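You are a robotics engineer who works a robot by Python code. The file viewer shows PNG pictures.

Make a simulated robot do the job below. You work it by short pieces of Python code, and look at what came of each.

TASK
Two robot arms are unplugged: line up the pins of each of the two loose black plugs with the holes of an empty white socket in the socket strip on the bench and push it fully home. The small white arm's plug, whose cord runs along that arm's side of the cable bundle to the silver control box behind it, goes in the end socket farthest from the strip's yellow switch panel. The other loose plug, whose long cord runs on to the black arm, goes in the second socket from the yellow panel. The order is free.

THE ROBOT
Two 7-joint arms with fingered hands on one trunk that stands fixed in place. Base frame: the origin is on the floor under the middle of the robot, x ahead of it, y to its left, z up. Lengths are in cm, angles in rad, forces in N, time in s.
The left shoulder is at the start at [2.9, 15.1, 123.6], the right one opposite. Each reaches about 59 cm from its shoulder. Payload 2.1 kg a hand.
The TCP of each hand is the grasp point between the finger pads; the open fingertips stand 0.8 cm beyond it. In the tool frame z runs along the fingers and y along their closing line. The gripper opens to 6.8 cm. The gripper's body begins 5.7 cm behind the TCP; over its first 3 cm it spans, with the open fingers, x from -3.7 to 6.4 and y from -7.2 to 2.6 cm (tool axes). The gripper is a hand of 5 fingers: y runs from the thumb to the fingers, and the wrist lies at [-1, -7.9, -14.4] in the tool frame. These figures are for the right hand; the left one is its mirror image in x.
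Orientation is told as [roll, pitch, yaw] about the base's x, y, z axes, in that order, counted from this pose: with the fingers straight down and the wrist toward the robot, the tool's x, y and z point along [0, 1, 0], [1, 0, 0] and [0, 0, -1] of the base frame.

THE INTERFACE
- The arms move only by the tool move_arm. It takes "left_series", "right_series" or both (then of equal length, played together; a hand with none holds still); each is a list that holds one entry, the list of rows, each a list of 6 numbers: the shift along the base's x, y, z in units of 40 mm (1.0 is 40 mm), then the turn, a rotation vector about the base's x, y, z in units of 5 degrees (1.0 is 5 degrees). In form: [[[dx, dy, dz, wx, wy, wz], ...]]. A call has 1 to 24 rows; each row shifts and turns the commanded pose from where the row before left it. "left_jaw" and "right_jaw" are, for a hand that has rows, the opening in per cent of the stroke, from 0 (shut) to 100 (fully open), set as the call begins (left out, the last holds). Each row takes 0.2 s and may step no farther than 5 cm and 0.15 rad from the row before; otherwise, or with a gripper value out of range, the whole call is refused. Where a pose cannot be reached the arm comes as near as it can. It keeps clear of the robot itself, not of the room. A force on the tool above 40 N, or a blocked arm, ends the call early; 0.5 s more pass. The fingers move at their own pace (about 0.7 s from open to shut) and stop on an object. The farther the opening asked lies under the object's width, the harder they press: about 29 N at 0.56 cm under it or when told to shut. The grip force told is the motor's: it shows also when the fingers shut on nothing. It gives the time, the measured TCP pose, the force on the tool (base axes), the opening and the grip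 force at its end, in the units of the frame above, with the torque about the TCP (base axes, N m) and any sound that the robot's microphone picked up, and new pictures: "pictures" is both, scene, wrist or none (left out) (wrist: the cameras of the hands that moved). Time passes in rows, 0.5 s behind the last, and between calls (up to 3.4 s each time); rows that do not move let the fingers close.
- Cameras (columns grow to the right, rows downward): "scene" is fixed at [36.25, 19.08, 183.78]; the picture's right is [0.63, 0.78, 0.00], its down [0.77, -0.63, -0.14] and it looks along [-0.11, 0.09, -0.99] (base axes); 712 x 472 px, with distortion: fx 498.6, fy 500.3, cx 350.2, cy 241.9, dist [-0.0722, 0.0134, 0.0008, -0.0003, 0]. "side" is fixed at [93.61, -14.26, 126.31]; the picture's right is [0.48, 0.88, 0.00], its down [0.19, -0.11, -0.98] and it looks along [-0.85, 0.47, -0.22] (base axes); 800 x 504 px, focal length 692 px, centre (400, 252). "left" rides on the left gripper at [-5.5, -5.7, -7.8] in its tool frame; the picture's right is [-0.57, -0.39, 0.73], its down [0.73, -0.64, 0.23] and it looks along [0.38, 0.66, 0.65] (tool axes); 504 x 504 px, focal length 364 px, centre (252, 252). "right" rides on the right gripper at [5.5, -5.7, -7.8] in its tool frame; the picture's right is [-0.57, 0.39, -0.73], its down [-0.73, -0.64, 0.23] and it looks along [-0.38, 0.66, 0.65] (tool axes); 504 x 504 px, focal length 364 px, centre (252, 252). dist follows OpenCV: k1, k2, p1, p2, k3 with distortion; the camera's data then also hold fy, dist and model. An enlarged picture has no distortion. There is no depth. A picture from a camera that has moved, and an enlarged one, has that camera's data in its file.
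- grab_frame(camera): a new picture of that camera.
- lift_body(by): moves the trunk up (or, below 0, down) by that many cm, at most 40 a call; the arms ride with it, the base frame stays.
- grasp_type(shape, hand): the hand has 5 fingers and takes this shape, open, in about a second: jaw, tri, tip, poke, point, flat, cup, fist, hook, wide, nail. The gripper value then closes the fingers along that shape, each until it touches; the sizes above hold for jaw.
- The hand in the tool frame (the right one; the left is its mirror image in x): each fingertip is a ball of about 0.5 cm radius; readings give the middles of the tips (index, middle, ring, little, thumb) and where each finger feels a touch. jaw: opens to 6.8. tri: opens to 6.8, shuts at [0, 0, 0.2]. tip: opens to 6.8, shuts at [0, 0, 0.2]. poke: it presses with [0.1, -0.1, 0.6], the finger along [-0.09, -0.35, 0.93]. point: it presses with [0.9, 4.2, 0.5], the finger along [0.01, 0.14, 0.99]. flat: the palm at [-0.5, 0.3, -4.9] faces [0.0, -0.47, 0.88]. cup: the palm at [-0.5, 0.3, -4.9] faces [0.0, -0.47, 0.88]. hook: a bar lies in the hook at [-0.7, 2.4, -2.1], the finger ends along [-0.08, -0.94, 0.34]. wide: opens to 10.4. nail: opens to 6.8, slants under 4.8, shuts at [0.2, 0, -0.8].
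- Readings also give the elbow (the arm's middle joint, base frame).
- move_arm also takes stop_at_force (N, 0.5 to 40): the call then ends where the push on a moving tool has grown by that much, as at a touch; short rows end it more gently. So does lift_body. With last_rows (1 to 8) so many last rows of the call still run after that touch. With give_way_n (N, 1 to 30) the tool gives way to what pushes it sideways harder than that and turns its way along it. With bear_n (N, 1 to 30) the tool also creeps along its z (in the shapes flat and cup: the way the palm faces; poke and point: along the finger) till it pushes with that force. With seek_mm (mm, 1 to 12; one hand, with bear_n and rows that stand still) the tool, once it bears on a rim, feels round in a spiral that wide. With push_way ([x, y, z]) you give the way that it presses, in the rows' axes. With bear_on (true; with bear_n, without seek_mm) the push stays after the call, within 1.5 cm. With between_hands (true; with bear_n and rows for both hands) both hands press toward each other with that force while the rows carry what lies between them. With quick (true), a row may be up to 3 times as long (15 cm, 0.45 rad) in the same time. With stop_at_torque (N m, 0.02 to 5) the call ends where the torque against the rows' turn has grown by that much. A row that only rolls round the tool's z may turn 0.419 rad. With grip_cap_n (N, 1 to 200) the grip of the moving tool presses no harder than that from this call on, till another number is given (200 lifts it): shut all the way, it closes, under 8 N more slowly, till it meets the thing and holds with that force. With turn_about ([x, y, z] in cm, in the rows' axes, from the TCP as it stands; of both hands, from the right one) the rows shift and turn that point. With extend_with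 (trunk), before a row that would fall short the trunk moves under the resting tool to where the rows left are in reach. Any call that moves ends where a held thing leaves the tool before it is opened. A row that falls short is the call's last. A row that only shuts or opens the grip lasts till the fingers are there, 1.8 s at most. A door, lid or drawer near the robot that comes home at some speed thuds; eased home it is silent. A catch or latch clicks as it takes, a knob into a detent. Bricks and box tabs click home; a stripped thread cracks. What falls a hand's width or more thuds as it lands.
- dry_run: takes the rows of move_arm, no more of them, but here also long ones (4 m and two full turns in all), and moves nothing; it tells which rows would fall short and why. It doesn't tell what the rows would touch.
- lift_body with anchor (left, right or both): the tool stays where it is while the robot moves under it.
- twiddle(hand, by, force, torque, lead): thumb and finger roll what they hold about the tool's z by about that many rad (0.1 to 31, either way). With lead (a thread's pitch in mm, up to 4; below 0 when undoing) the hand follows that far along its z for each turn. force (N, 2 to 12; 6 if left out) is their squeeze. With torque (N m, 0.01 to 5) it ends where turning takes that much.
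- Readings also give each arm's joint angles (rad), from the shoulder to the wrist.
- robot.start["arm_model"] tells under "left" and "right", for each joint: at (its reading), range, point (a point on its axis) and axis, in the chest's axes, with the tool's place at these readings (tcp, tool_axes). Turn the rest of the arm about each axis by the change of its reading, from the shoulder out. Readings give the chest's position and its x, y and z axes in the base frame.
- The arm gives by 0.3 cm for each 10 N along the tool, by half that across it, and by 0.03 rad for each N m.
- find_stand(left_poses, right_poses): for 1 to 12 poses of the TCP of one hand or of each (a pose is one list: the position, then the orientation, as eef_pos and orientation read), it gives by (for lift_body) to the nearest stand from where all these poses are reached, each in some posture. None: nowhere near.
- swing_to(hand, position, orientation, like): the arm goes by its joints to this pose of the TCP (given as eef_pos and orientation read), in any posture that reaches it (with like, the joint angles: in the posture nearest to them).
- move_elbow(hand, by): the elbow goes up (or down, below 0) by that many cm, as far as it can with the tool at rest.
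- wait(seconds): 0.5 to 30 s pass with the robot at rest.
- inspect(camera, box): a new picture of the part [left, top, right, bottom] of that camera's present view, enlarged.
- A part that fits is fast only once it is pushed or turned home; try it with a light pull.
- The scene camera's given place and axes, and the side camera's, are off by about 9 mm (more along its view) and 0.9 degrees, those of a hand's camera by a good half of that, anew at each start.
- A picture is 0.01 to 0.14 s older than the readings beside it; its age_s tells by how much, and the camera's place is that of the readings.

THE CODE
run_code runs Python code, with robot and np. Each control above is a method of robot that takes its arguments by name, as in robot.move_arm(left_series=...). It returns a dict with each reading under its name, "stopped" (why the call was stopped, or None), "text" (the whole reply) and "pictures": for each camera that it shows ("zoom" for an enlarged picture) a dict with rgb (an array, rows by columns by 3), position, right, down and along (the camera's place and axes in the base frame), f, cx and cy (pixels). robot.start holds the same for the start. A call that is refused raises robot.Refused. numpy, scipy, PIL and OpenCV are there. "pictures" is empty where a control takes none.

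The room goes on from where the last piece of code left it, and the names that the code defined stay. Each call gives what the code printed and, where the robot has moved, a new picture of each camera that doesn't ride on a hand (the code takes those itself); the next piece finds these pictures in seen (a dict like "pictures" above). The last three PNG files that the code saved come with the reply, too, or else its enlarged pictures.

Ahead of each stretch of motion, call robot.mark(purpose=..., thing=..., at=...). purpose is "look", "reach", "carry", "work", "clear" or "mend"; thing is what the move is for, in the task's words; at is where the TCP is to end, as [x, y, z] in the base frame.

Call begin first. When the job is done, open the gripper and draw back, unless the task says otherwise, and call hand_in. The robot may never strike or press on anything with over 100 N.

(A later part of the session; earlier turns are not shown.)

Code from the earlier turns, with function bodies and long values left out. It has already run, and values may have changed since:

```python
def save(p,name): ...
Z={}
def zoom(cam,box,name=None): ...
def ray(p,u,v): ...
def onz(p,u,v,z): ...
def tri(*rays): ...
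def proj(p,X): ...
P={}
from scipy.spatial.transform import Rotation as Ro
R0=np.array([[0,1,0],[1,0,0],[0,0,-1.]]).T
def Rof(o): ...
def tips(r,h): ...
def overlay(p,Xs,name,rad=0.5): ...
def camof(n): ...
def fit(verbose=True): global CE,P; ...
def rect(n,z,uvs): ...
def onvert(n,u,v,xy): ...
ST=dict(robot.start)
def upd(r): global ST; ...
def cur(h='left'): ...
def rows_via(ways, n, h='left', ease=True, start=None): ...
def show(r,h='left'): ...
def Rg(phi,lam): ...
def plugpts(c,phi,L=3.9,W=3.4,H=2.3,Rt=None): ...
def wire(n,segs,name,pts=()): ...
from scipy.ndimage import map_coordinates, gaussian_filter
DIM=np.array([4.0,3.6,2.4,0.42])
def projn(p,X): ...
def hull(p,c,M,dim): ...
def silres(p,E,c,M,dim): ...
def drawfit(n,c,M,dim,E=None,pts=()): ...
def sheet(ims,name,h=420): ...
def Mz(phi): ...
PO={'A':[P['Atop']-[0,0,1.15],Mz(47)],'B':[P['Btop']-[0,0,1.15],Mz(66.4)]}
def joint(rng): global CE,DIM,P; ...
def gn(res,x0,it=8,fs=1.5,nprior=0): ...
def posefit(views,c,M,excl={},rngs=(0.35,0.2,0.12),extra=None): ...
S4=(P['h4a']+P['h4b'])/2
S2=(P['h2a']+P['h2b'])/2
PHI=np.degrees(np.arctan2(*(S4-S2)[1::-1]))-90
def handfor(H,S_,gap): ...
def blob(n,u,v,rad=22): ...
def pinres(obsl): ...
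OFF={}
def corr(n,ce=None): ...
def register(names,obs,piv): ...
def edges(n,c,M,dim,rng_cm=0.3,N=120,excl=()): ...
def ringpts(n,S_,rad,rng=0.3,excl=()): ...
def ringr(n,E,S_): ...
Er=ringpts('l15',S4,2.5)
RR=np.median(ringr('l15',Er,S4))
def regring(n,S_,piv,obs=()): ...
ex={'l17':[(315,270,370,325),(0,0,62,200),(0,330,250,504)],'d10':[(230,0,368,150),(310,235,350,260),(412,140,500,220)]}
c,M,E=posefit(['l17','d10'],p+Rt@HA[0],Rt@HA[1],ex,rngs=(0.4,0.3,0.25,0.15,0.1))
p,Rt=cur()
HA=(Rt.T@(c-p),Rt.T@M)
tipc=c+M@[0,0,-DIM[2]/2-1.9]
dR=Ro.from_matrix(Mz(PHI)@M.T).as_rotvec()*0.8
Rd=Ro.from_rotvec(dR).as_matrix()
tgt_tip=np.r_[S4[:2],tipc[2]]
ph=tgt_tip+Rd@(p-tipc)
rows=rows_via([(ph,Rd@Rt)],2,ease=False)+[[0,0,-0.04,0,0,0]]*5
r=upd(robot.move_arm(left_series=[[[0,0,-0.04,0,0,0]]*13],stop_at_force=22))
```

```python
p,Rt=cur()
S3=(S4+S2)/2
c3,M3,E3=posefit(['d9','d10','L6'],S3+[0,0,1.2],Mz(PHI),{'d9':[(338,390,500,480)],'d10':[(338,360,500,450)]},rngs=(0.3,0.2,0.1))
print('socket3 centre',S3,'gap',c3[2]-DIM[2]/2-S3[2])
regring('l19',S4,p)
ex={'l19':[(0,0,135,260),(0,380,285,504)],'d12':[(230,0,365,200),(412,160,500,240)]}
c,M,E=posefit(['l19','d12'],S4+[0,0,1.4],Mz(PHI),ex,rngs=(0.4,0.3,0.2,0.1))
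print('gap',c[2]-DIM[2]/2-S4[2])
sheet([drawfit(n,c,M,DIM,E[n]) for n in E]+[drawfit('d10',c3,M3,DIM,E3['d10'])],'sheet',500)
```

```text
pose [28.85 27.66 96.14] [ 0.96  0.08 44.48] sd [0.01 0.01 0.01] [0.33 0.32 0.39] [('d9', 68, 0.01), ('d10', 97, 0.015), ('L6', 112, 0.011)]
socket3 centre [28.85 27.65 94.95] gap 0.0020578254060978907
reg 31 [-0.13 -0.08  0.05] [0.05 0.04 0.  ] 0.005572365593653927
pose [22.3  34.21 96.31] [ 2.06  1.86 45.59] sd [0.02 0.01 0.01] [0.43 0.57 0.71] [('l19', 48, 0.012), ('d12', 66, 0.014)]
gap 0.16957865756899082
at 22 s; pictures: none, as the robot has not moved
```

```python
r=upd(robot.move_arm(left_series=[[[0,0,-0.03,0,0,0]]*6],stop_at_force=14));show(r)
zoom('side',[415,290,535,380],'d13');zoom('left',[180,150,480,450],'l20')
p,Rt=cur();regring('l20',S4,p)
ex={'l20':[(0,0,135,260),(0,380,285,504)],'d13':[(230,0,365,200),(412,160,500,240)]}
c,M,E=posefit(['l20','d13'],S4+[0,0,1.25],Mz(PHI),ex,rngs=(0.3,0.2,0.1))
print('gap',c[2]-DIM[2]/2-S4[2])
sheet([drawfit(n,c,M,DIM,E[n]) for n in E],'sheet',500)
```

```text
t 23.9 stopped None
  left_eef_pos: [22.67, 33.68, 96.22]
  left_orientation: [0.316, 0.024, -0.736]
  left_wrist_force: [1.6, 2.4, 27.3]
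  left_ft_torque: [0.03, -0.03, 0.11]
  left_gripper_width: 1.81
  left_grip_force: 29.2
  left_shape: tri
  left_fingertips: [[-0.52, 1.21, 0.24], [0.58, 1.3, 0.09], [1.62, -0.19, -4.33], [2.35, -0.45, -4.6], [0.34, -2.7, 0.25]]
  left_touch: [[-0.54, 1.01, 0.19], [0.65, 1.15, 0.27], -, -, [0.22, -2.45, -0.02]]
  left_joint angles: [-0.342, 0.761, 1.049, 2.196, 1.4, -1.658, -0.862]
  left_elbow: [-1.14, 31.86, 97.86]
  left joints allow a turn about the tool's z of: [3.665, -0.873]
  trunk travel left (down, up): [-35.5, 54.9]
  chest position: [2.07, -0.07, 111.67]
  heard: snap
reg 29 [-0.19  0.    0.07] [0.06 0.03 0.01] 0.00414767495172752
pose [22.27 34.24 96.14] [ 0.32  1.28 44.93] sd [0.02 0.01 0.01] [0.44 0.58 0.73] [('l20', 42, 0.013), ('d13', 62, 0.013)]
gap -0.0035025815672895533
at 24 s; pictures: scene, side, d13.png, l20.png, sheet.png
```

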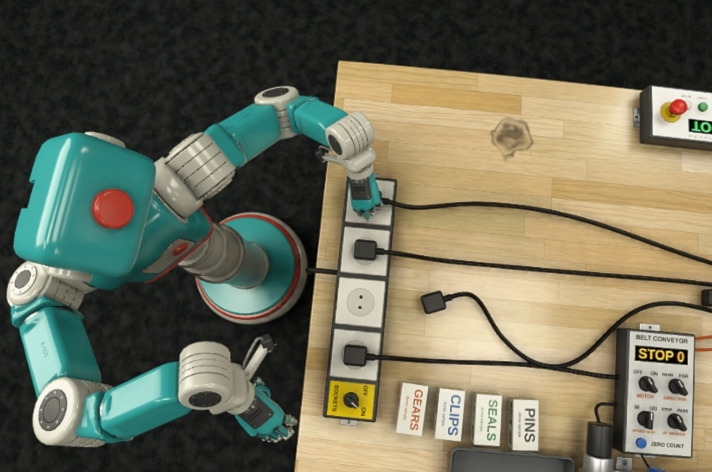

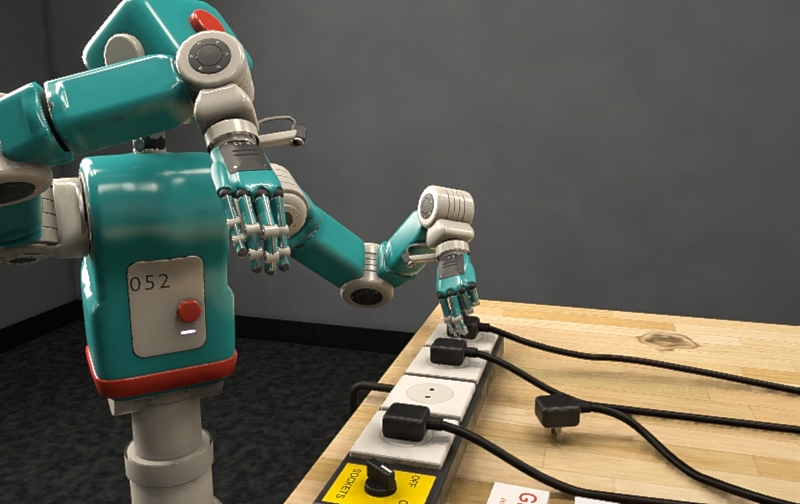

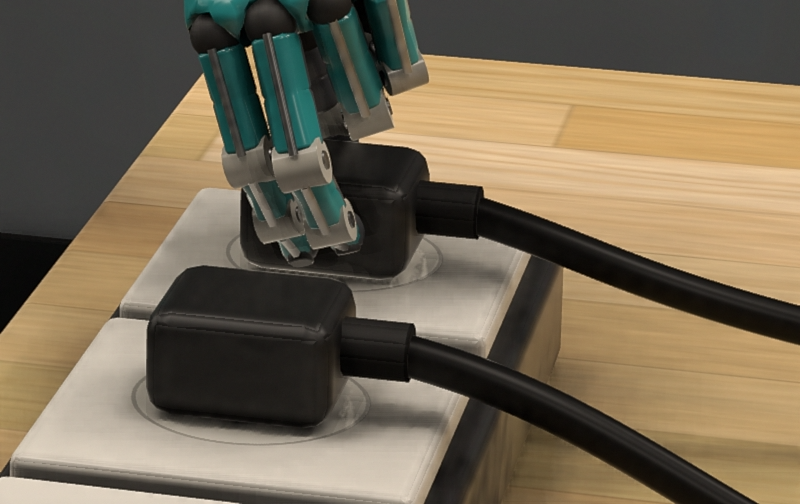

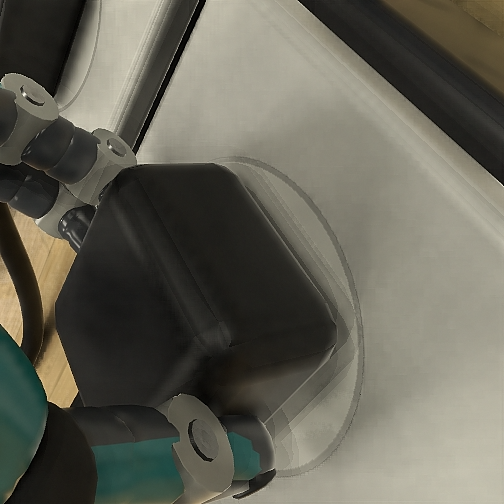

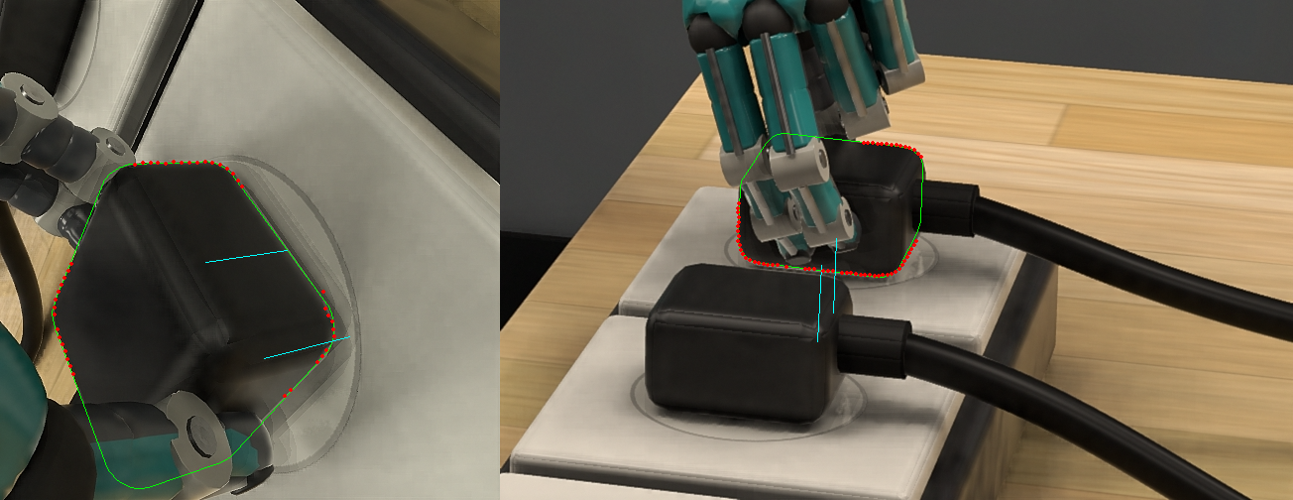

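```python
p,Rt=cur()
gB=np.array([43.80,31.23,94.63]);RB=Rg(67,17)
p1=p+[0,0,0.05]
ways=[(p1+[0,0,3.2],Rt),(p1+[4,-0.5,5.6],Rt),(gB+[-3,0.3,6.6],RB),(gB+[0,0,3.6],RB),(gB,RB)]
rows=[[0,0,0.02,0,0,0],[0,0,0.05,0,0,0]]+rows_via(ways,22,start=(p1+[0,0,0.28],Rt))
d=robot.dry_run(left_series=[rows]);print(d['text'])
print(np.abs(np.array(rows)).max(0))
if d['text'].startswith('every'):
    robot.mark(purpose='clear',thing="the small white arm's plug",at=[float(x) for x in p+[0,0,4]])
    r=upd(robot.move_arm(left_series=[[[0,0,0.095,0,0,0]]*2]));show(r)
```

```text
every row is in reach
left fingertips at the last pose, as now bent (base frame): [[44.9, 30.6, 93.2], [45.4, 31.5, 93.6], [43.8, 31.9, 98.1], [44.0, 32.5, 98.7], [41.6, 32.9, 93.5]]
[0.43 0.05 0.32 0.06 0.02 0.66]
t 24.8 stopped None
  left_eef_pos: [22.71, 33.76, 96.38]
  left_orientation: [0.312, 0.025, -0.734]
  left_wrist_force: [2.3, 0.6, 11.9]
  left_ft_torque: [-0.01, -0.04, 0.05]
  left_gripper_width: 1.83
  left_grip_force: 29.4
  left_shape: tri
  left_fingertips: [[-0.52, 1.21, 0.24], [0.58, 1.23, 0.23], [1.62, -0.19, -4.33], [2.35, -0.45, -4.6], [0.14, -2.67, 0.2]]
  left_touch: [[-0.56, 1.12, 0.21], [0.6, 1.07, 0.19], -, -, [0.22, -2.59, 0.02]]
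  left_joint angles: [-0.339, 0.768, 1.056, 2.199, 1.41, -1.669, -0.852]
  left_elbow: [-0.67, 31.94, 98.28]
  left joints allow a turn about the tool's z of: [3.142, -0.698]
  trunk travel left (down, up): [-35.5, 54.9]
  chest position: [2.15, 0.05, 111.57]
at 25 s; pictures: scene, side
```

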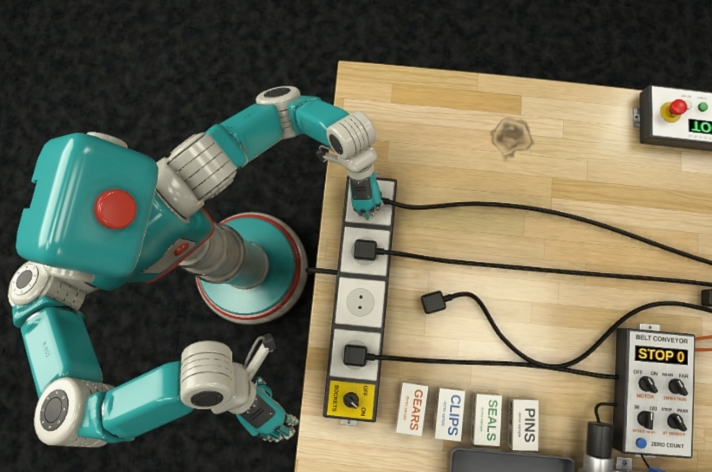

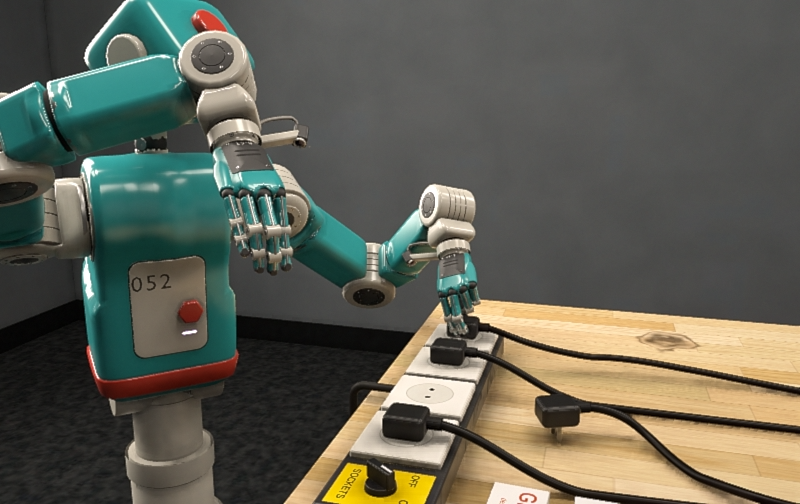

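```python
p,Rt=cur()
pc=p+[0,0,-0.4]   # commanded pose, a little below the measured one
yt=Rt[:,1]
p1=p+[0,0,0.25]-0.25*yt
pre=gB+[0,0,4.2]
ways=[(p1+[0,0,3.0]-0.2*yt,Rt),(p1+[4,-0.5,5.2],Rt),(gB+[-3.5,0.3,6.4],RB),(pre,RB)]
first=rows_via([(p1,Rt)],3,ease=False,start=(pc,Rt))
rows=first+rows_via(ways,16,start=(p1,Rt))
d=robot.dry_run(left_series=[rows]);print(d['text'])
if d['text'].startswith('every'):
    robot.mark(purpose='clear',thing="the small white arm's plug",at=[float(x) for x in p1+[0,0,3]])
    r=upd(robot.move_arm(left_series=[rows[:8]],left_jaw=92));show(r)
    robot.mark(purpose='reach',thing="the black arm's plug",at=[float(x) for x in gB])
    if r['stopped'] is None:
        r=upd(robot.move_arm(left_series=[rows[8:]],pictures='wrist'));show(r)
        Z['L7']=r['pictures']['left'];save(Z['L7'],'L7.png')
        zoom('side',[410,300,630,450],'d14')
```

```text
every row is in reach
left fingertips at the last pose, as now bent (base frame): [[44.8, 30.6, 98.5], [45.3, 31.5, 98.8], [43.7, 31.8, 103.4], [43.9, 32.5, 103.9], [41.5, 32.7, 98.7]]
t 26.9 stopped None
  left_eef_pos: [26.01, 33.89, 101.69]
  left_orientation: [0.306, 0.027, -0.737]
  left_wrist_force: [0.6, 0.1, 0.1]
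  left_ft_torque: [-0.01, 0.03, 0.0]
  left_gripper_width: 6.07
  left_grip_force: 0.0
  left_shape: tri
  left_fingertips: [[-0.61, 3.61, 0.27], [0.65, 3.56, 0.32], [1.59, -0.47, -3.75], [2.31, -0.65, -4.11], [-0.01, -3.71, 0.21]]
  left_joint angles: [-0.225, 1.066, 0.979, 2.084, 1.517, -1.655, -0.674]
  left_elbow: [2.58, 35.27, 103.05]
  left joints allow a turn about the tool's z of: [2.793, -1.047]
  trunk travel left (down, up): [-35.5, 54.9]
  chest position: [2.26, 0.21, 111.61]
t 29.6 stopped None
  left_eef_pos: [43.88, 31.54, 98.77]
  left_orientation: [0.293, 0.006, -0.41]
  left_wrist_force: [1.4, -0.2, 0.7]
  left_ft_torque: [0.0, 0.0, 0.02]
  left_gripper_width: 6.07
  left_grip_force: 0.1
  left_shape: tri
  left_fingertips: [[-0.61, 3.61, 0.27], [0.65, 3.56, 0.32], [1.59, -0.47, -3.75], [2.31, -0.65, -4.11], [-0.01, -3.71, 0.21]]
  left_joint angles: [-0.789, 2.147, 0.569, 1.428, 1.833, -0.578, -0.222]
  left_elbow: [15.23, 32.81, 118.14]
  left joints allow a turn about the tool's z of: [0.698, 0.0]
  trunk travel left (down, up): [-35.5, 54.9]
  chest position: [2.22, 0.22, 111.38]
at 30 s; pictures: scene, side, L7.png, d14.png
```

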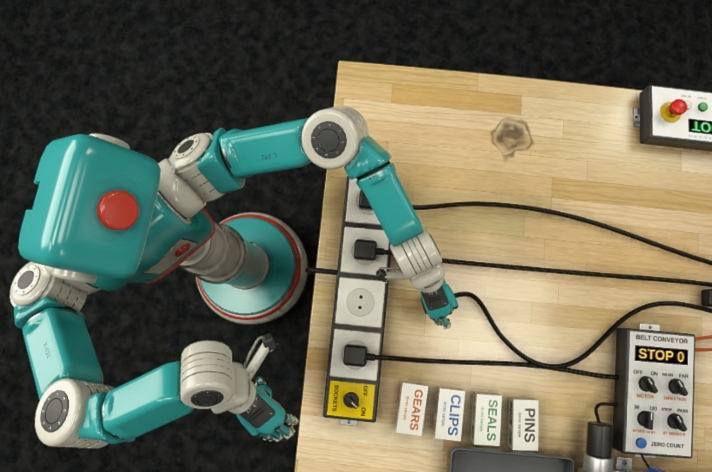

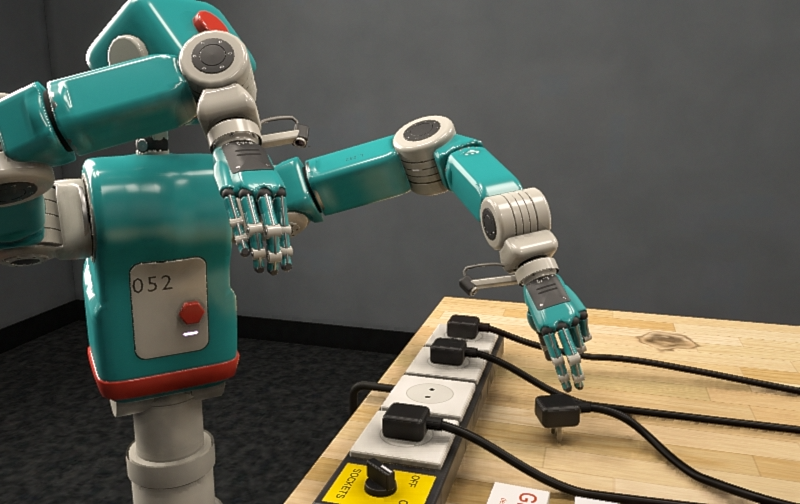

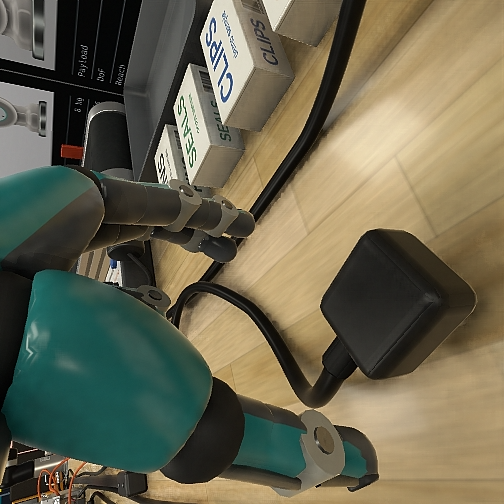

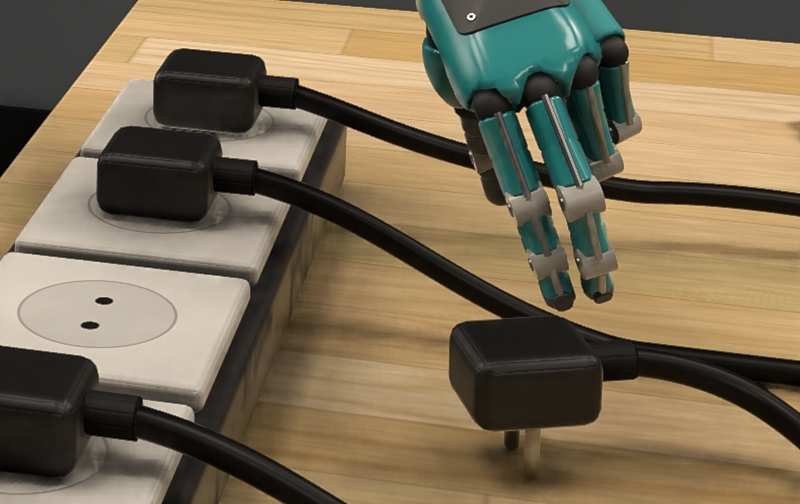

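```python
p,Rt=cur()
c,M,E=posefit(['d14','L7'],*PO['B'],{'d14':[(520,300,660,400),(495,425,550,480)]},rngs=(0.35,0.2,0.1))
cl,Ml,El=posefit(['L7'],*PO['B'],rngs=(0.35,0.2,0.1))
T=tips(ST,'left');print([proj(corr('d14'),X) for X in T])
gB=np.r_[(c[:2]+cl[:2])/2-0.09*np.array([.39,.92]),94.63];print(gB)
hb=(Rt.T@(PO['B'][0]-gB)+[0,-.38,0],RB.T@PO['B'][1])
ph,Rh=handfor(hb,S2,0.9)
ways=[(gB,RB)];r1=rows_via(ways,4)
r2=rows_via([(gB+[-.3,-.3,3],RB),(np.r_[(gB*.6+ph*.4)[:2],101],Rh),(ph+[.7,.7,1.2],Rh),(ph,Rh)],14,start=(gB,RB))
print(robot.dry_run(left_series=[r1+r2+[[0,0,-.25,0,0,0]]*4])['text'])
```

```text
pose [43.99 31.34 94.19] [ 1.75 -3.   67.77] sd [0.01 0.01 0.01] [0.92 0.76 0.6 ] [('d14', 62, 0.08), ('L7', 99, 0.012)]
pose [44.01 31.37 94.19] [ 0.97 -1.   66.62] sd [0.02 0.01 0.03] [1.3  1.04 0.72] [('L7', 99, 0.005)]
[array([561.93, 293.09]), array([603.14, 280.55]), array([556.17,  96.71]), array([574.16,  76.73]), array([503.01, 189.1 ])]
[43.96 31.28 94.63]
every row is in reach
left fingertips at the last pose, as now bent (base frame): [[38.0, 17.7, 95.1], [38.8, 18.6, 95.4], [35.9, 21.4, 99.5], [36.3, 22.0, 100.1], [33.2, 23.3, 95.3]]
at 30 s; pictures: scene, side
```

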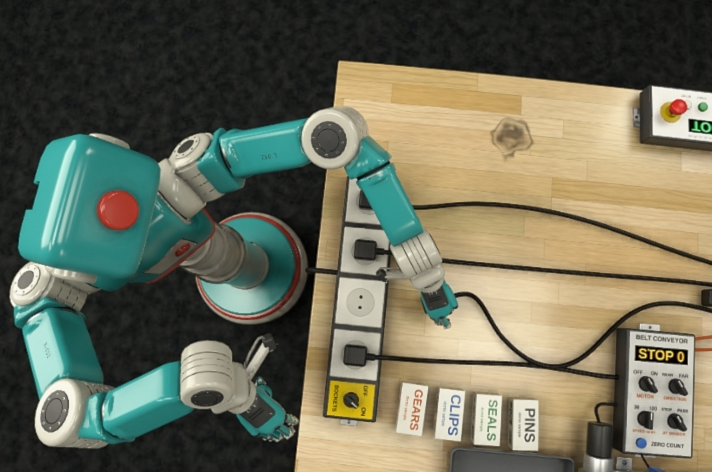

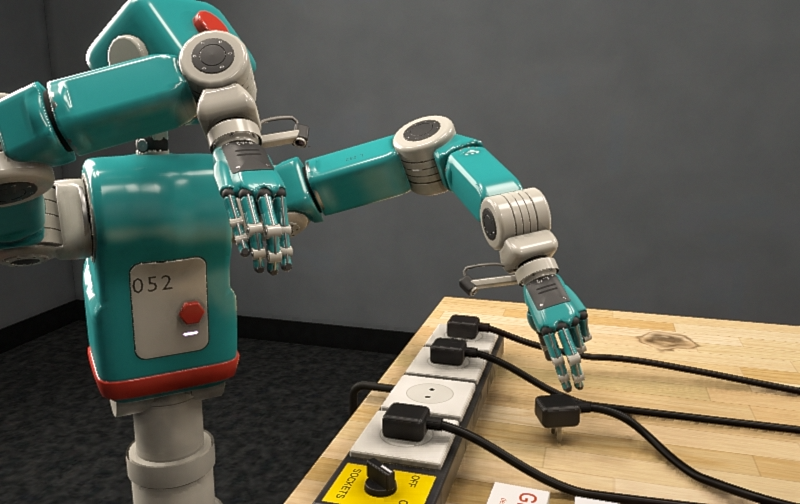

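```python
gB[2]=94.7
r=upd(robot.move_arm(left_series=[rows_via([(gB,RB)],5)]));show(r)
if r['stopped'] is None and np.linalg.norm(cur()[0]-gB)<0.35:
    r=upd(robot.move_arm(left_series=[[[0]*6]*2],left_jaw=0));show(r)
    zoom('side',[500,365,620,455],'d15');zoom('left',[205,215,415,425],'l21')
    p,Rt=cur()
    c,M,E=posefit(['l21','d15'],p+Rt@np.array([-.1,-.4,.5]),PO['B'][1],{'l21':[(0,0,125,215),(0,370,345,504)]},rngs=(0.4,0.3,0.2,0.1))
    sheet([drawfit(n,c,M,DIM,E[n]) for n in E],'sheet',500)
    print(Rt.T@(c-p))
```

```text
t 31.1 stopped None
  left_eef_pos: [44.03, 31.17, 94.58]
  left_orientation: [0.296, -0.005, -0.401]
  left_wrist_force: [0.7, 0.3, -0.5]
  left_ft_torque: [-0.01, 0.0, -0.02]
  left_gripper_width: 6.07
  left_grip_force: 0.1
  left_shape: tri
  left_fingertips: [[-0.61, 3.61, 0.27], [0.65, 3.56, 0.32], [1.59, -0.47, -3.75], [2.31, -0.65, -4.11], [-0.01, -3.71, 0.21]]
  left_joint angles: [-0.899, 2.175, 0.522, 1.435, 1.754, -0.417, -0.115]
  left_elbow: [16.23, 32.47, 117.11]
  left joints allow a turn about the tool's z of: [0.0, 0.0]
  trunk travel left (down, up): [-35.5, 54.9]
  chest position: [2.23, 0.21, 111.38]
t 33.1 stopped None
  left_eef_pos: [44.03, 31.18, 94.58]
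  left_orientation: [0.296, -0.005, -0.401]
  left_wrist_force: [-0.6, 0.0, -0.2]
  left_mean force: [-0.02, 0.15, -0.07]
  left_ft_torque: [0.0, 0.01, 0.03]
  left_gripper_width: 2.23
  left_grip_force: 28.9
  left_shape: tri
  left_fingertips: [[-0.41, 1.72, 0.2], [0.55, 1.67, 0.12], [1.64, -0.43, -3.94], [2.41, -0.56, -4.28], [0.03, -2.18, 0.18]]
  left_touch: [[-0.41, 1.62, 0.2], [0.54, 1.56, 0.25], -, -, [-0.09, -2.0, 0.18]]
  left_joint angles: [-0.899, 2.175, 0.522, 1.435, 1.754, -0.417, -0.117]
  left_elbow: [16.23, 32.47, 117.11]
  left joints allow a turn about the tool's z of: [0.0, 0.0]
  trunk travel left (down, up): [-35.5, 54.9]
  chest position: [2.23, 0.21, 111.38]
pose [43.9  31.28 94.14] [-0.01 -1.02 70.11] sd [0.01 0.01 0.01] [0.68 0.68 0.64] [('l21', 48, 0.034), ('d15', 78, 0.024)]
[-0.09 -0.16  0.43]
at 33 s; pictures: scene, side, d15.png, l21.png, sheet.png
```

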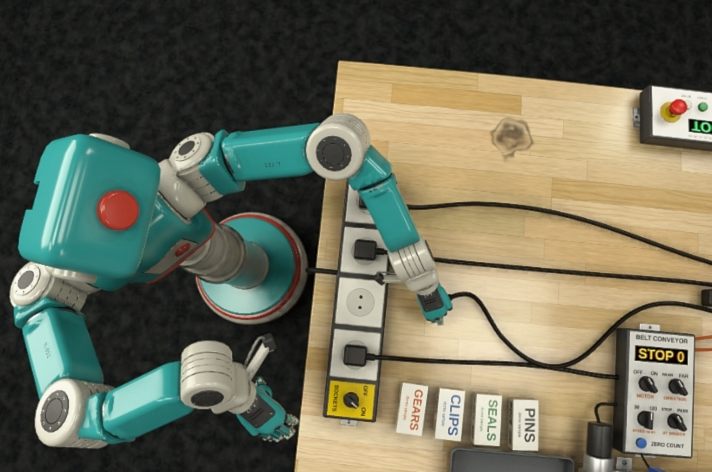

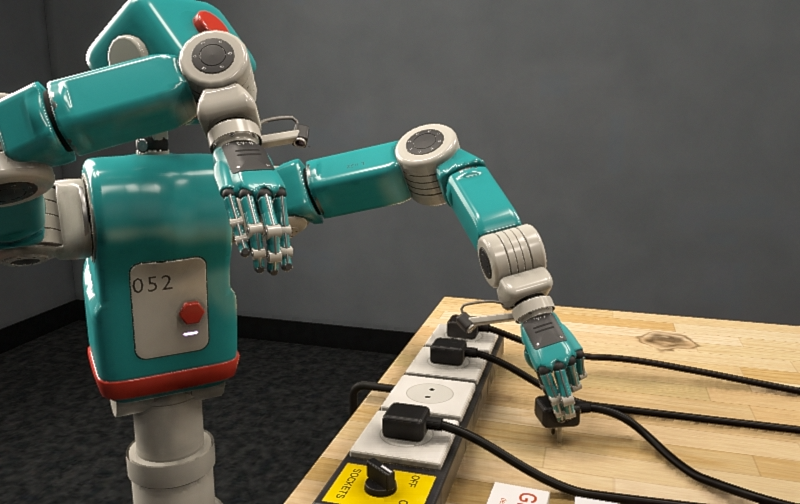

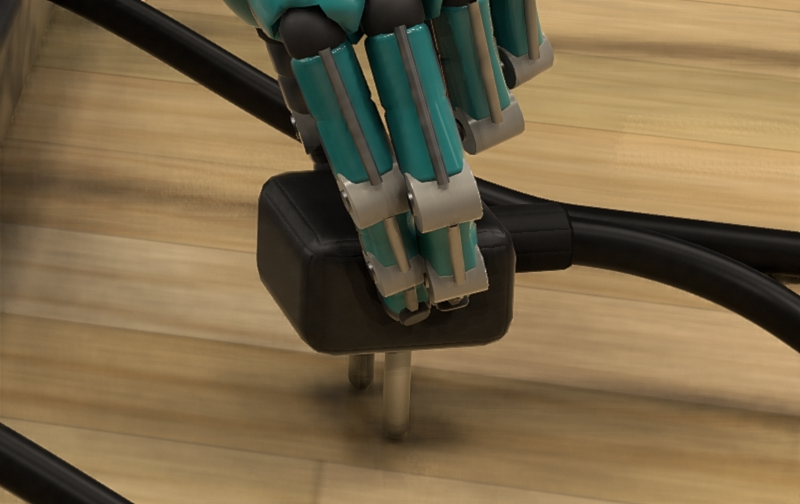

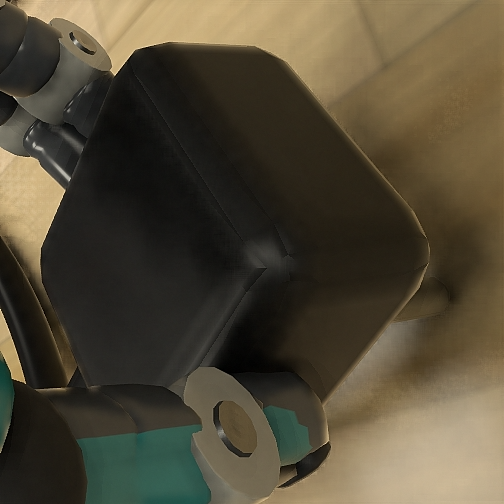

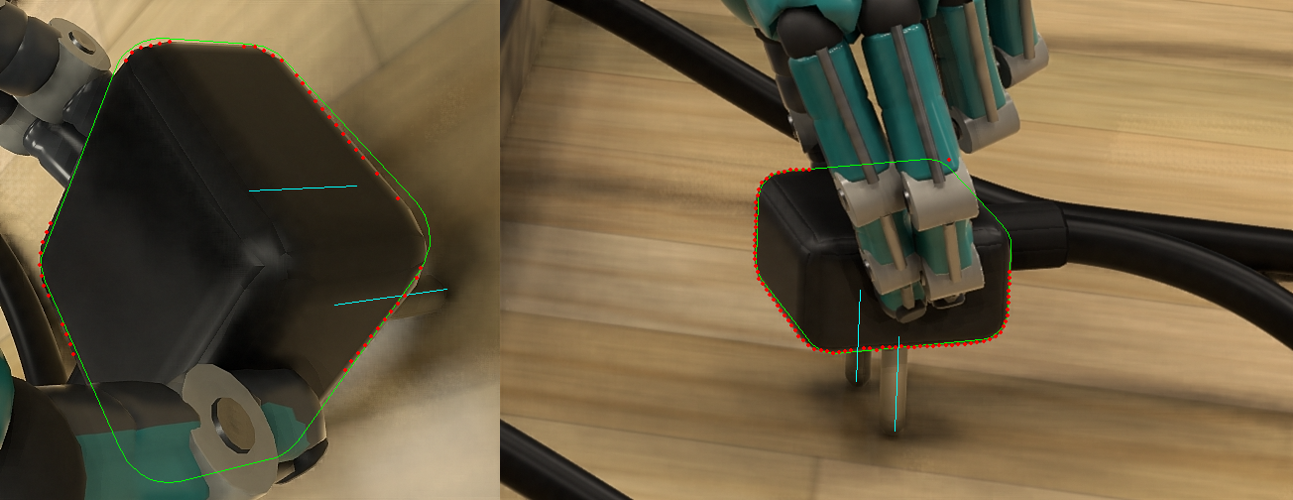

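```python
p,Rt=cur()
HB=(Rt.T@(c-p)+[0,-0.15,0],Rt.T@Mz(-1.5)@M)
ph,Rh=handfor(HB,S2,0.8);print(ph,Ro.from_matrix(Rh@R0.T).as_euler('xyz',degrees=True))
Rm=Ro.from_rotvec(0.5*Ro.from_matrix(Rh@Rt.T).as_rotvec()).as_matrix()@Rt
ways=[(p+[-0.2,-0.3,3.0],Rt),(np.r_[(p*.62+ph*.38)[:2],100.9],Rm),(ph+[0.7,0.8,1.2],Rh),(ph,Rh)]
rows=rows_via(ways,16)
d=robot.dry_run(left_series=[rows]);print(d['text'])
if d['text'].startswith('every'):
    robot.mark(purpose='carry',thing="the black arm's plug",at=[float(x) for x in ph])
    r=upd(robot.move_arm(left_series=[rows]));show(r)
    zoom('side',[375,325,495,415],'d16');zoom('left',[230,190,490,450],'l22')
```

```text
[35.59 20.82 99.27] [ 15.94  -0.31 -46.71]
every row is in reach
left fingertips at the last pose, as now bent (base frame): [[36.5, 19.3, 99.1], [37.1, 19.9, 99.4], [35.5, 21.5, 103.6], [35.9, 22.0, 104.2], [34.0, 22.4, 99.2]]
t 36.9 stopped None
  left_eef_pos: [35.59, 20.84, 99.33]
  left_orientation: [0.276, -0.001, -0.812]
  left_wrist_force: [1.3, 1.0, -0.3]
  left_ft_torque: [0.05, -0.01, 0.11]
  left_gripper_width: 1.84
  left_grip_force: 29.0
  left_shape: tri
  left_fingertips: [[-0.52, 1.85, 0.38], [0.83, 1.53, 0.26], [1.67, -0.32, -4.31], [2.48, -0.46, -4.59], [0.02, -2.22, 0.19]]
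  left_touch: [[-0.53, 1.59, 0.29], [0.8, 1.55, 0.68], -, -, [0.07, -1.93, 0.19]]
  left_joint angles: [-0.471, 1.953, 0.487, 2.096, 1.564, -0.654, -0.075]
  left_elbow: [10.79, 34.85, 118.01]
  left joints allow a turn about the tool's z of: [3.142, -2.618]
  trunk travel left (down, up): [-35.5, 54.9]
  chest position: [2.23, 0.26, 111.38]
at 37 s; pictures: scene, side, d16.png, l22.png
```

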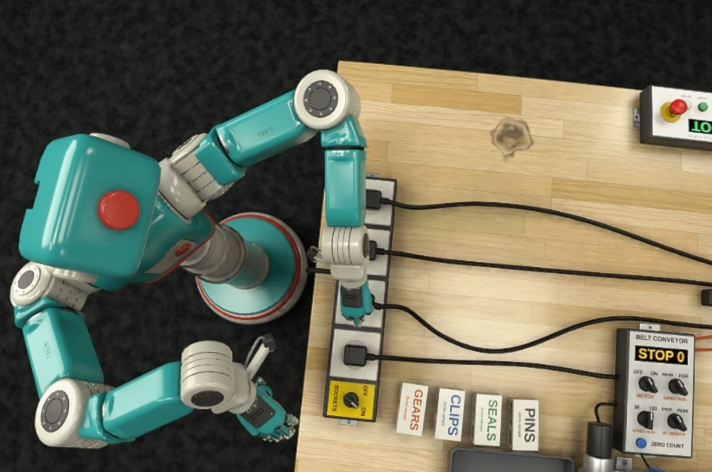

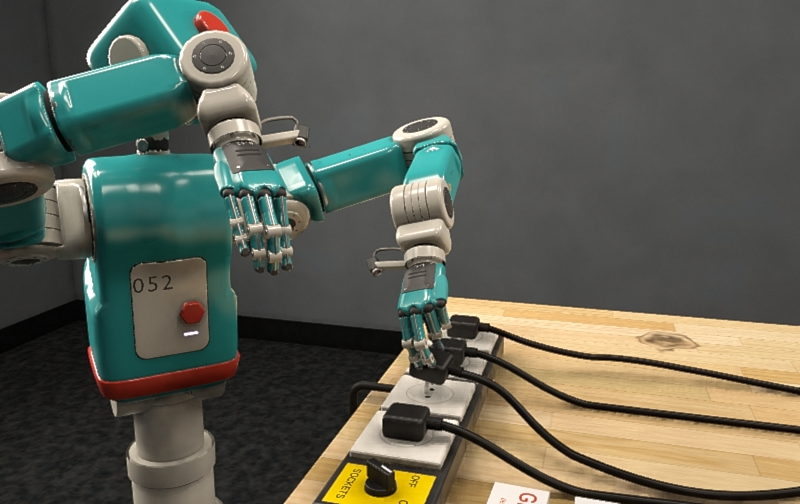

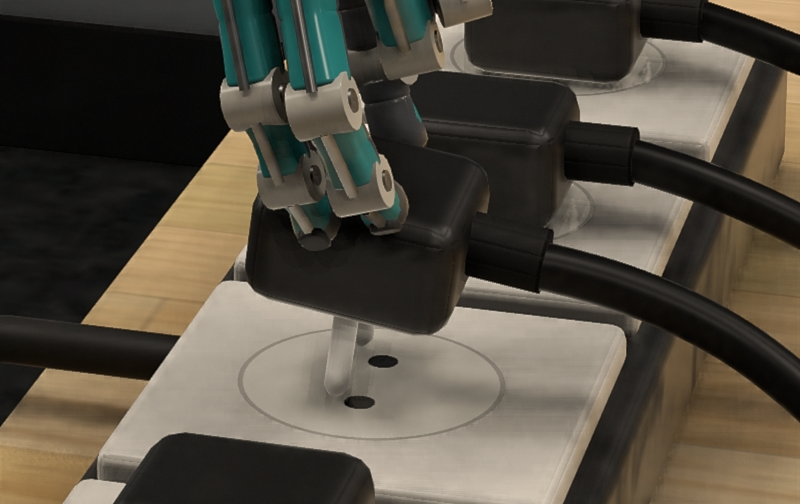

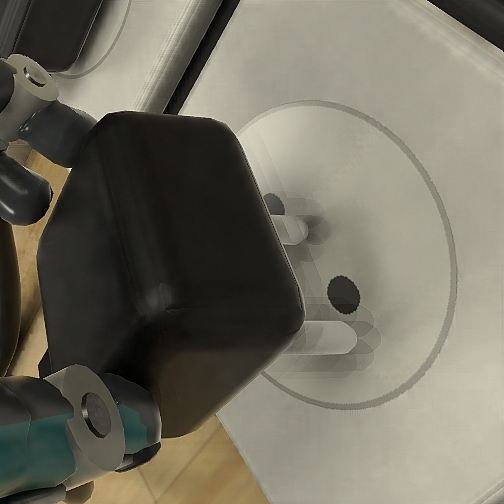

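```python
p,Rt=cur()
regring('l22',S2,p,[('h2a',blob('l22',343,295,28))])
ex={'l22':[(255,188,320,250),(298,315,365,360),(0,0,98,235),(0,360,165,504)],'d16':[(200,0,430,205),(322,305,380,360),(465,200,560,300),(400,60,600,185)]}
M0=Mz(PHI)@Ro.from_euler('xyz',[12,8,0],degrees=True).as_matrix()
pr=pinres([('d16',-1,338,384),('d16',1,362,334),('l22',1,342,337),('l22',-1,293,229)])
c,M,E=posefit(['l22','d16'],p+Rt@HB[0]+[0,0,-.2],M0,ex,rngs=(0.5,0.4,0.3,0.2,0.1),extra=pr)
print('tips',[c+M@[0,s*.95,-DIM[2]/2-1.9] for s in(1,-1)],P['h2a'],P['h2b'])
print('in tool',Rt.T@(c-p))
T=tips(ST,'left');print('tips in plug frame',(T-c)@M)
sheet([drawfit(n,c,M,DIM,E[n],[P['h2a'],P['h2b']]) for n in E],'sheet',600)
zoom('right',[0,0,504,504],'r2')
```

```text
reg 41 [-0.06 -0.18 -0.01] [-0.01 -0.01 -0.  ] 0.0019173260483662524
pose [35.53 21.25 98.19] [12.23  9.75 35.32] sd [0.01 0.01 0.01] [0.44 0.49 0.56] [('l22', 68, 0.011), ('d16', 22, 0.044)]
tips [array([34.23, 22.26, 95.42]), array([35.25, 20.71, 95.02])] [34.73 21.75 94.94] [36.07 20.4  94.94]
in tool [-0.08 -0.34  1.16]
tips in plug frame [[-0.42 -2.08  1.03]
 [ 0.69 -1.45  1.59]
 [-0.78  1.22  5.56]
 [-0.2   1.58  6.09]
 [-0.59  1.98  0.46]]
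at 38 s; pictures: sheet.png, r2.png
```

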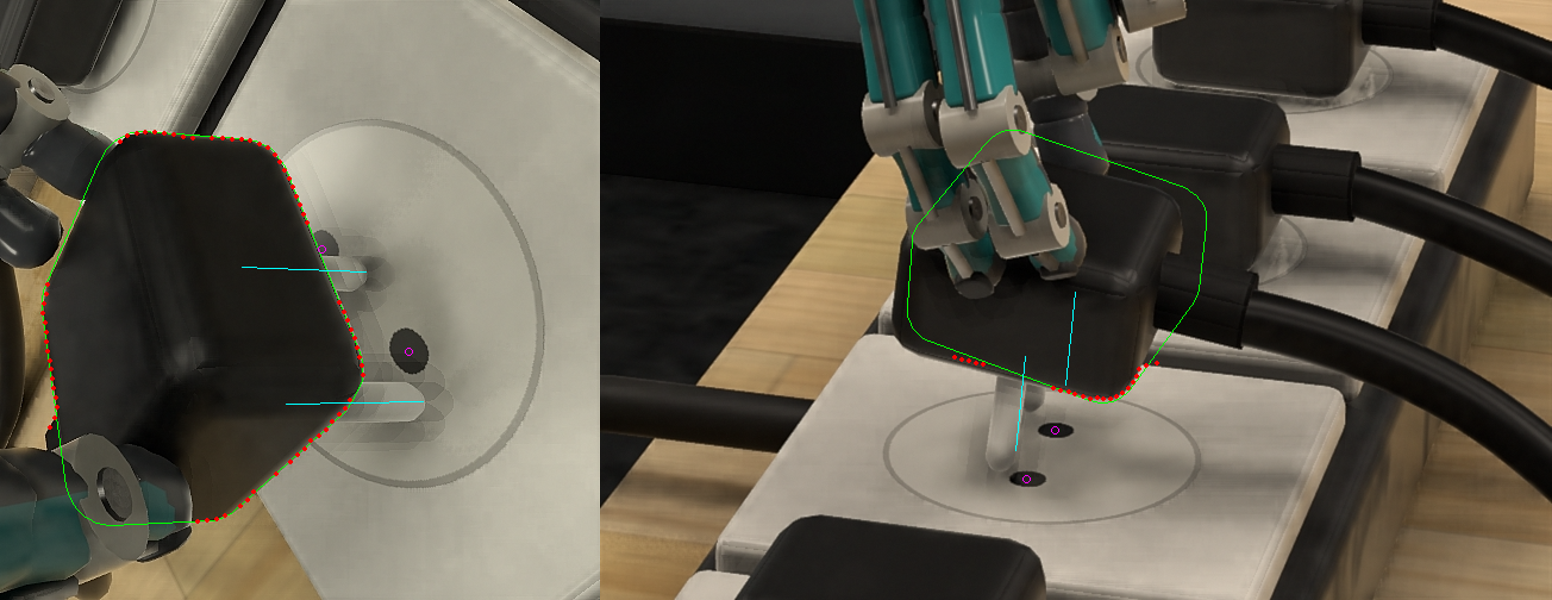

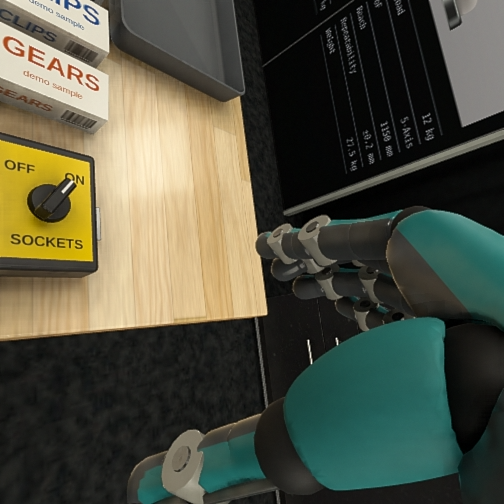

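```python
zoom('side',[375,325,495,415],'d17');zoom('left',[230,190,490,450],'l23')
r=robot.grab_frame(camera='left');print(r['text']);Z['L8']=r['pictures']['left'];save(Z['L8'],'L8.png')
print(Z['l22']['position'],Z['l23']['position'],Z['l22']['age_s'],Z['d16']['age_s'])
```

```text
taken
[ 26.23  19.82 105.37] [ 26.19  19.68 105.57] 0.036 0.061
at 38 s; pictures: d17.png, l23.png, L8.png
```

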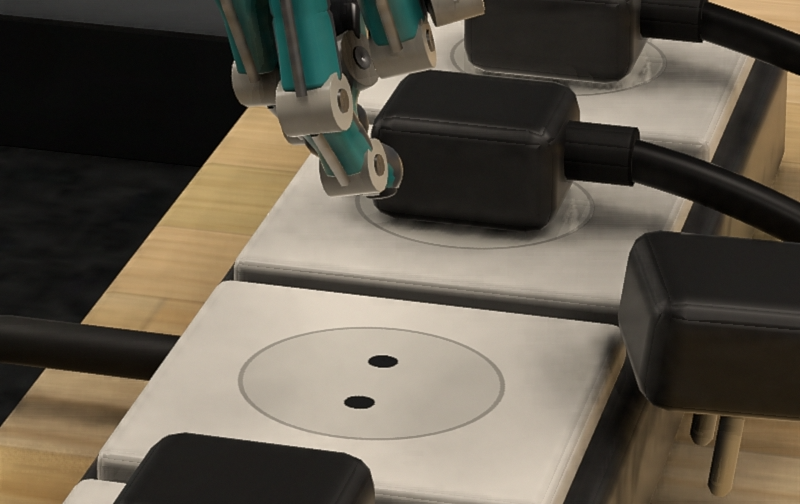

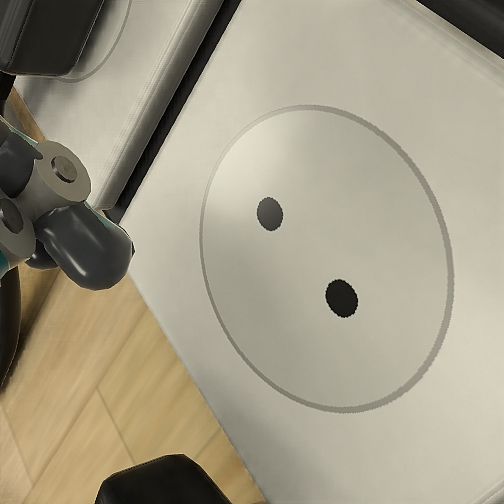

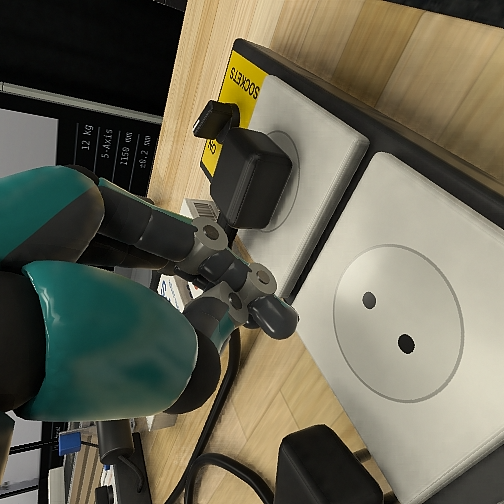

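```python
r=robot.grab_frame(camera='scene');save(r['pictures']['scene'],'sc.png')
zoom('scene',[335,255,465,341],'s8');zoom('side',[410,330,590,450],'d18')
```

```text
at 38 s; pictures: sc.png, s8.png, d18.png
```

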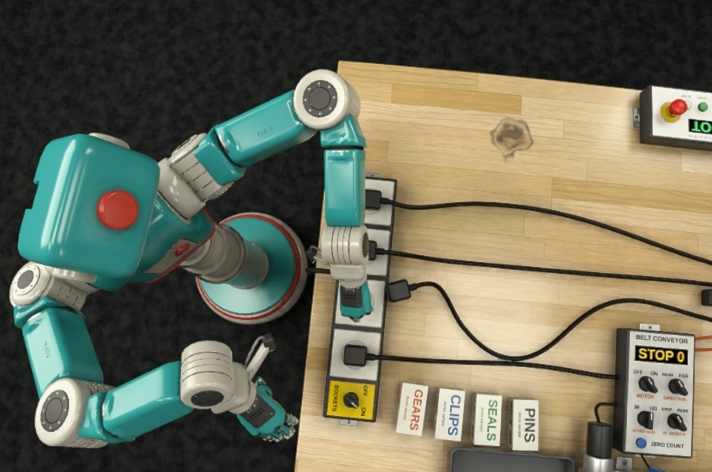

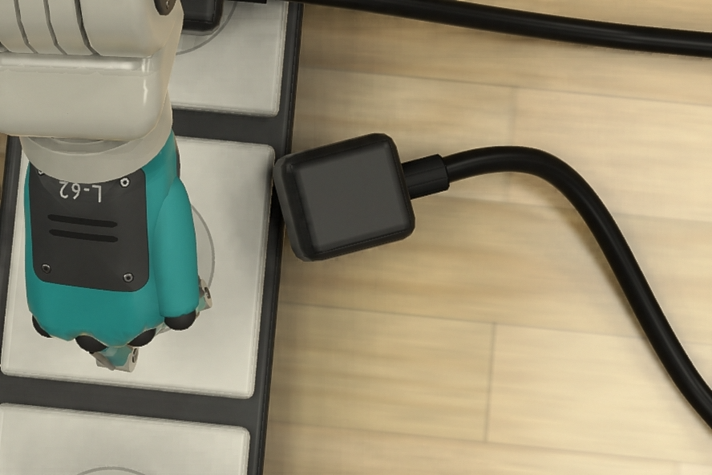

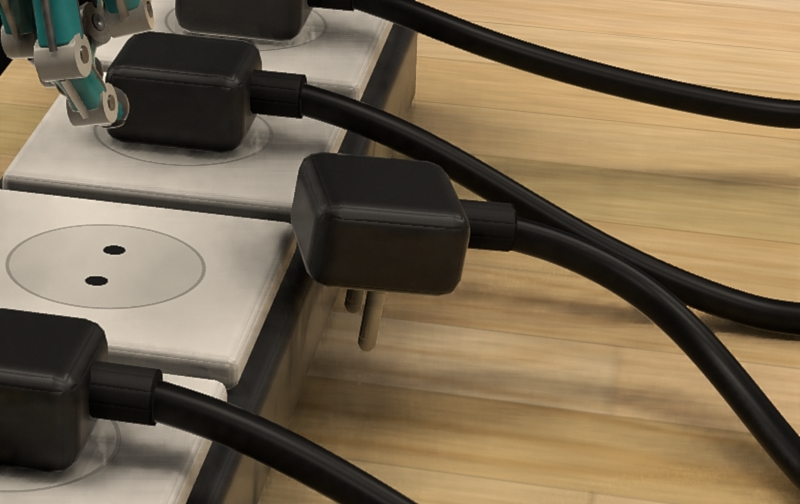

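```python
x,e=tri(ray(corr('s8'),350,196),ray(corr('d18'),384,186));print(x,e)
OFF['L8']=OFF['l22']
M0=Mz(62)@Ro.from_euler('xyz',[0,5,0],degrees=True).as_matrix()
ex={'s8':[(260,120,292,240),(400,150,460,205)],'d18':[(450,160,540,255),(335,285,395,360),(400,140,480,200),(270,195,312,290)]}
c,M,E=posefit(['s8','d18','L8'],x-[0,0,1.2],M0,ex,rngs=(0.5,0.4,0.3,0.2,0.1),extra=pinres([('d18',-1,367,342),('d18',1,353,306)]))
sheet([drawfit(n,c,M,DIM,E[n]) for n in E],'sheet',500)
cdir=np.array([np.cos(np.radians(PHI)),np.sin(np.radians(PHI)),0]);wdir=np.array([cdir[1],-cdir[0],0])
print('c,w',(c-S2)@cdir,(c-S2)@wdir)
for sx in(-1,1):
  for sy in(-1,1):
    q=c+M@(np.array([sx,sy,-1])*(DIM[:3]/2-DIM[3]));print(sx,sy,(q-S2)@cdir,(q-S2)@wdir,q[2]-DIM[3])
print([ (onz(corr('s2'),u,v,z)-S2)@cdir for u,v,z in((268,250,94.9),(284,250,94.3))])
```

```text
[38.22 27.61 96.79] [0.01, 0.01]
pose [38.15 27.52 95.78] [ 3.89  6.78 65.36] sd [0.01 0.01 0.01] [0.4  0.37 0.36] [('s8', 80, 0.012), ('d18', 50, 0.014), ('L8', 47, 0.089)]
c,w 6.4988108534879965 -2.621863214085987
-1 -1 5.534575128664462 -1.0291472506073491 94.68139206141845
-1 1 4.714528351528658 -3.279094822415488 94.84309173748623
1 -1 8.113883641726272 -1.9927760835074007 94.35386685777935
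1 1 7.293836864590473 -4.242723655315534 94.51556653384714
[np.float64(4.249624621647211), np.float64(4.808791846414534)]
at 38 s; pictures: none, as the robot has not moved
```

```python
cB,MB=c.copy(),M.copy()
RB2=MB@Rg(0,7)
gB2=cB+MB@np.array([0,0,-0.22])-RB2@np.array([0,-0.1,0.25])
print(gB2,Ro.from_matrix(RB2@R0.T).as_euler('xyz',degrees=True))
pre=gB2+[0,0,3.4]
p,Rt=cur()
Rm=Ro.from_rotvec(0.5*Ro.from_matrix(RB2@Rt.T).as_rotvec()).as_matrix()@Rt
rows=rows_via([((p+pre)/2+[0,0,0.9],Rm),(pre,RB2)],8)
hb=(RB2.T@(cB-gB2),RB2.T@MB);ph,Rh=handfor(hb,S2,0.7)
more=rows_via([(gB2,RB2)],3,start=(pre,RB2))+rows_via([(gB2+[0,0,3.2],RB2),(ph,Rh),(ph-[0,0,3.5],Rh)],13,start=(gB2,RB2))
d=robot.dry_run(left_series=[rows+more]);print(d['text'])
if d['text'].startswith('every'):
    robot.mark(purpose='mend',thing="the black arm's plug, slipped beside the strip",at=[float(x) for x in gB2])
    r=upd(robot.move_arm(left_series=[rows],left_jaw=80,grip_cap_n=22));show(r)
    zoom('side',[430,330,550,420],'d19');zoom('left',[270,190,504,424],'l24')
    T=tips(ST,'left');overlay(corr('d19'),T,'d19o')
    c,M,E=posefit(['l24'],cB,MB,rngs=(0.35,0.2,0.1))
    print(c-cB)
```

```text
[38.23 27.45 95.8 ] [  0.2    3.86 -25.1 ]
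every row is in reach
left fingertips at the last pose, as now bent (base frame): [[34.9, 20.8, 95.4], [36.4, 20.8, 95.1], [35.8, 22.1, 99.5], [36.3, 22.6, 100.0], [36.2, 20.3, 96.1]]
t 40.0 stopped None
  left_eef_pos: [38.13, 27.23, 99.37]
  left_orientation: [0.011, 0.068, -0.438]
  left_wrist_force: [0.5, 0.9, 0.6]
  left_ft_torque: [0.02, -0.01, -0.02]
  left_gripper_width: 5.48
  left_grip_force: 0.1
  left_shape: tri
  left_fingertips: [[-0.61, 3.18, 0.37], [0.64, 3.15, 0.16], [1.69, -0.52, -3.61], [2.41, -0.63, -4.1], [-0.03, -3.21, 0.26]]
  left_joint angles: [-0.607, 1.997, 0.543, 1.658, 1.974, -0.782, -0.185]
  left_elbow: [11.87, 34.34, 117.67]
  left joints allow a turn about the tool's z of: [1.222, -2.443]
  trunk travel left (down, up): [-35.5, 54.9]
  chest position: [2.19, 0.22, 111.38]
pose [38.28 27.59 95.72] [ 1.41  7.11 65.65] sd [0.02 0.01 0.03] [1.44 1.4  0.67] [('l24', 94, 0.008)]
[ 0.13  0.07 -0.06]
at 40 s; pictures: scene, side, d19.png, l24.png, d19o.png
```

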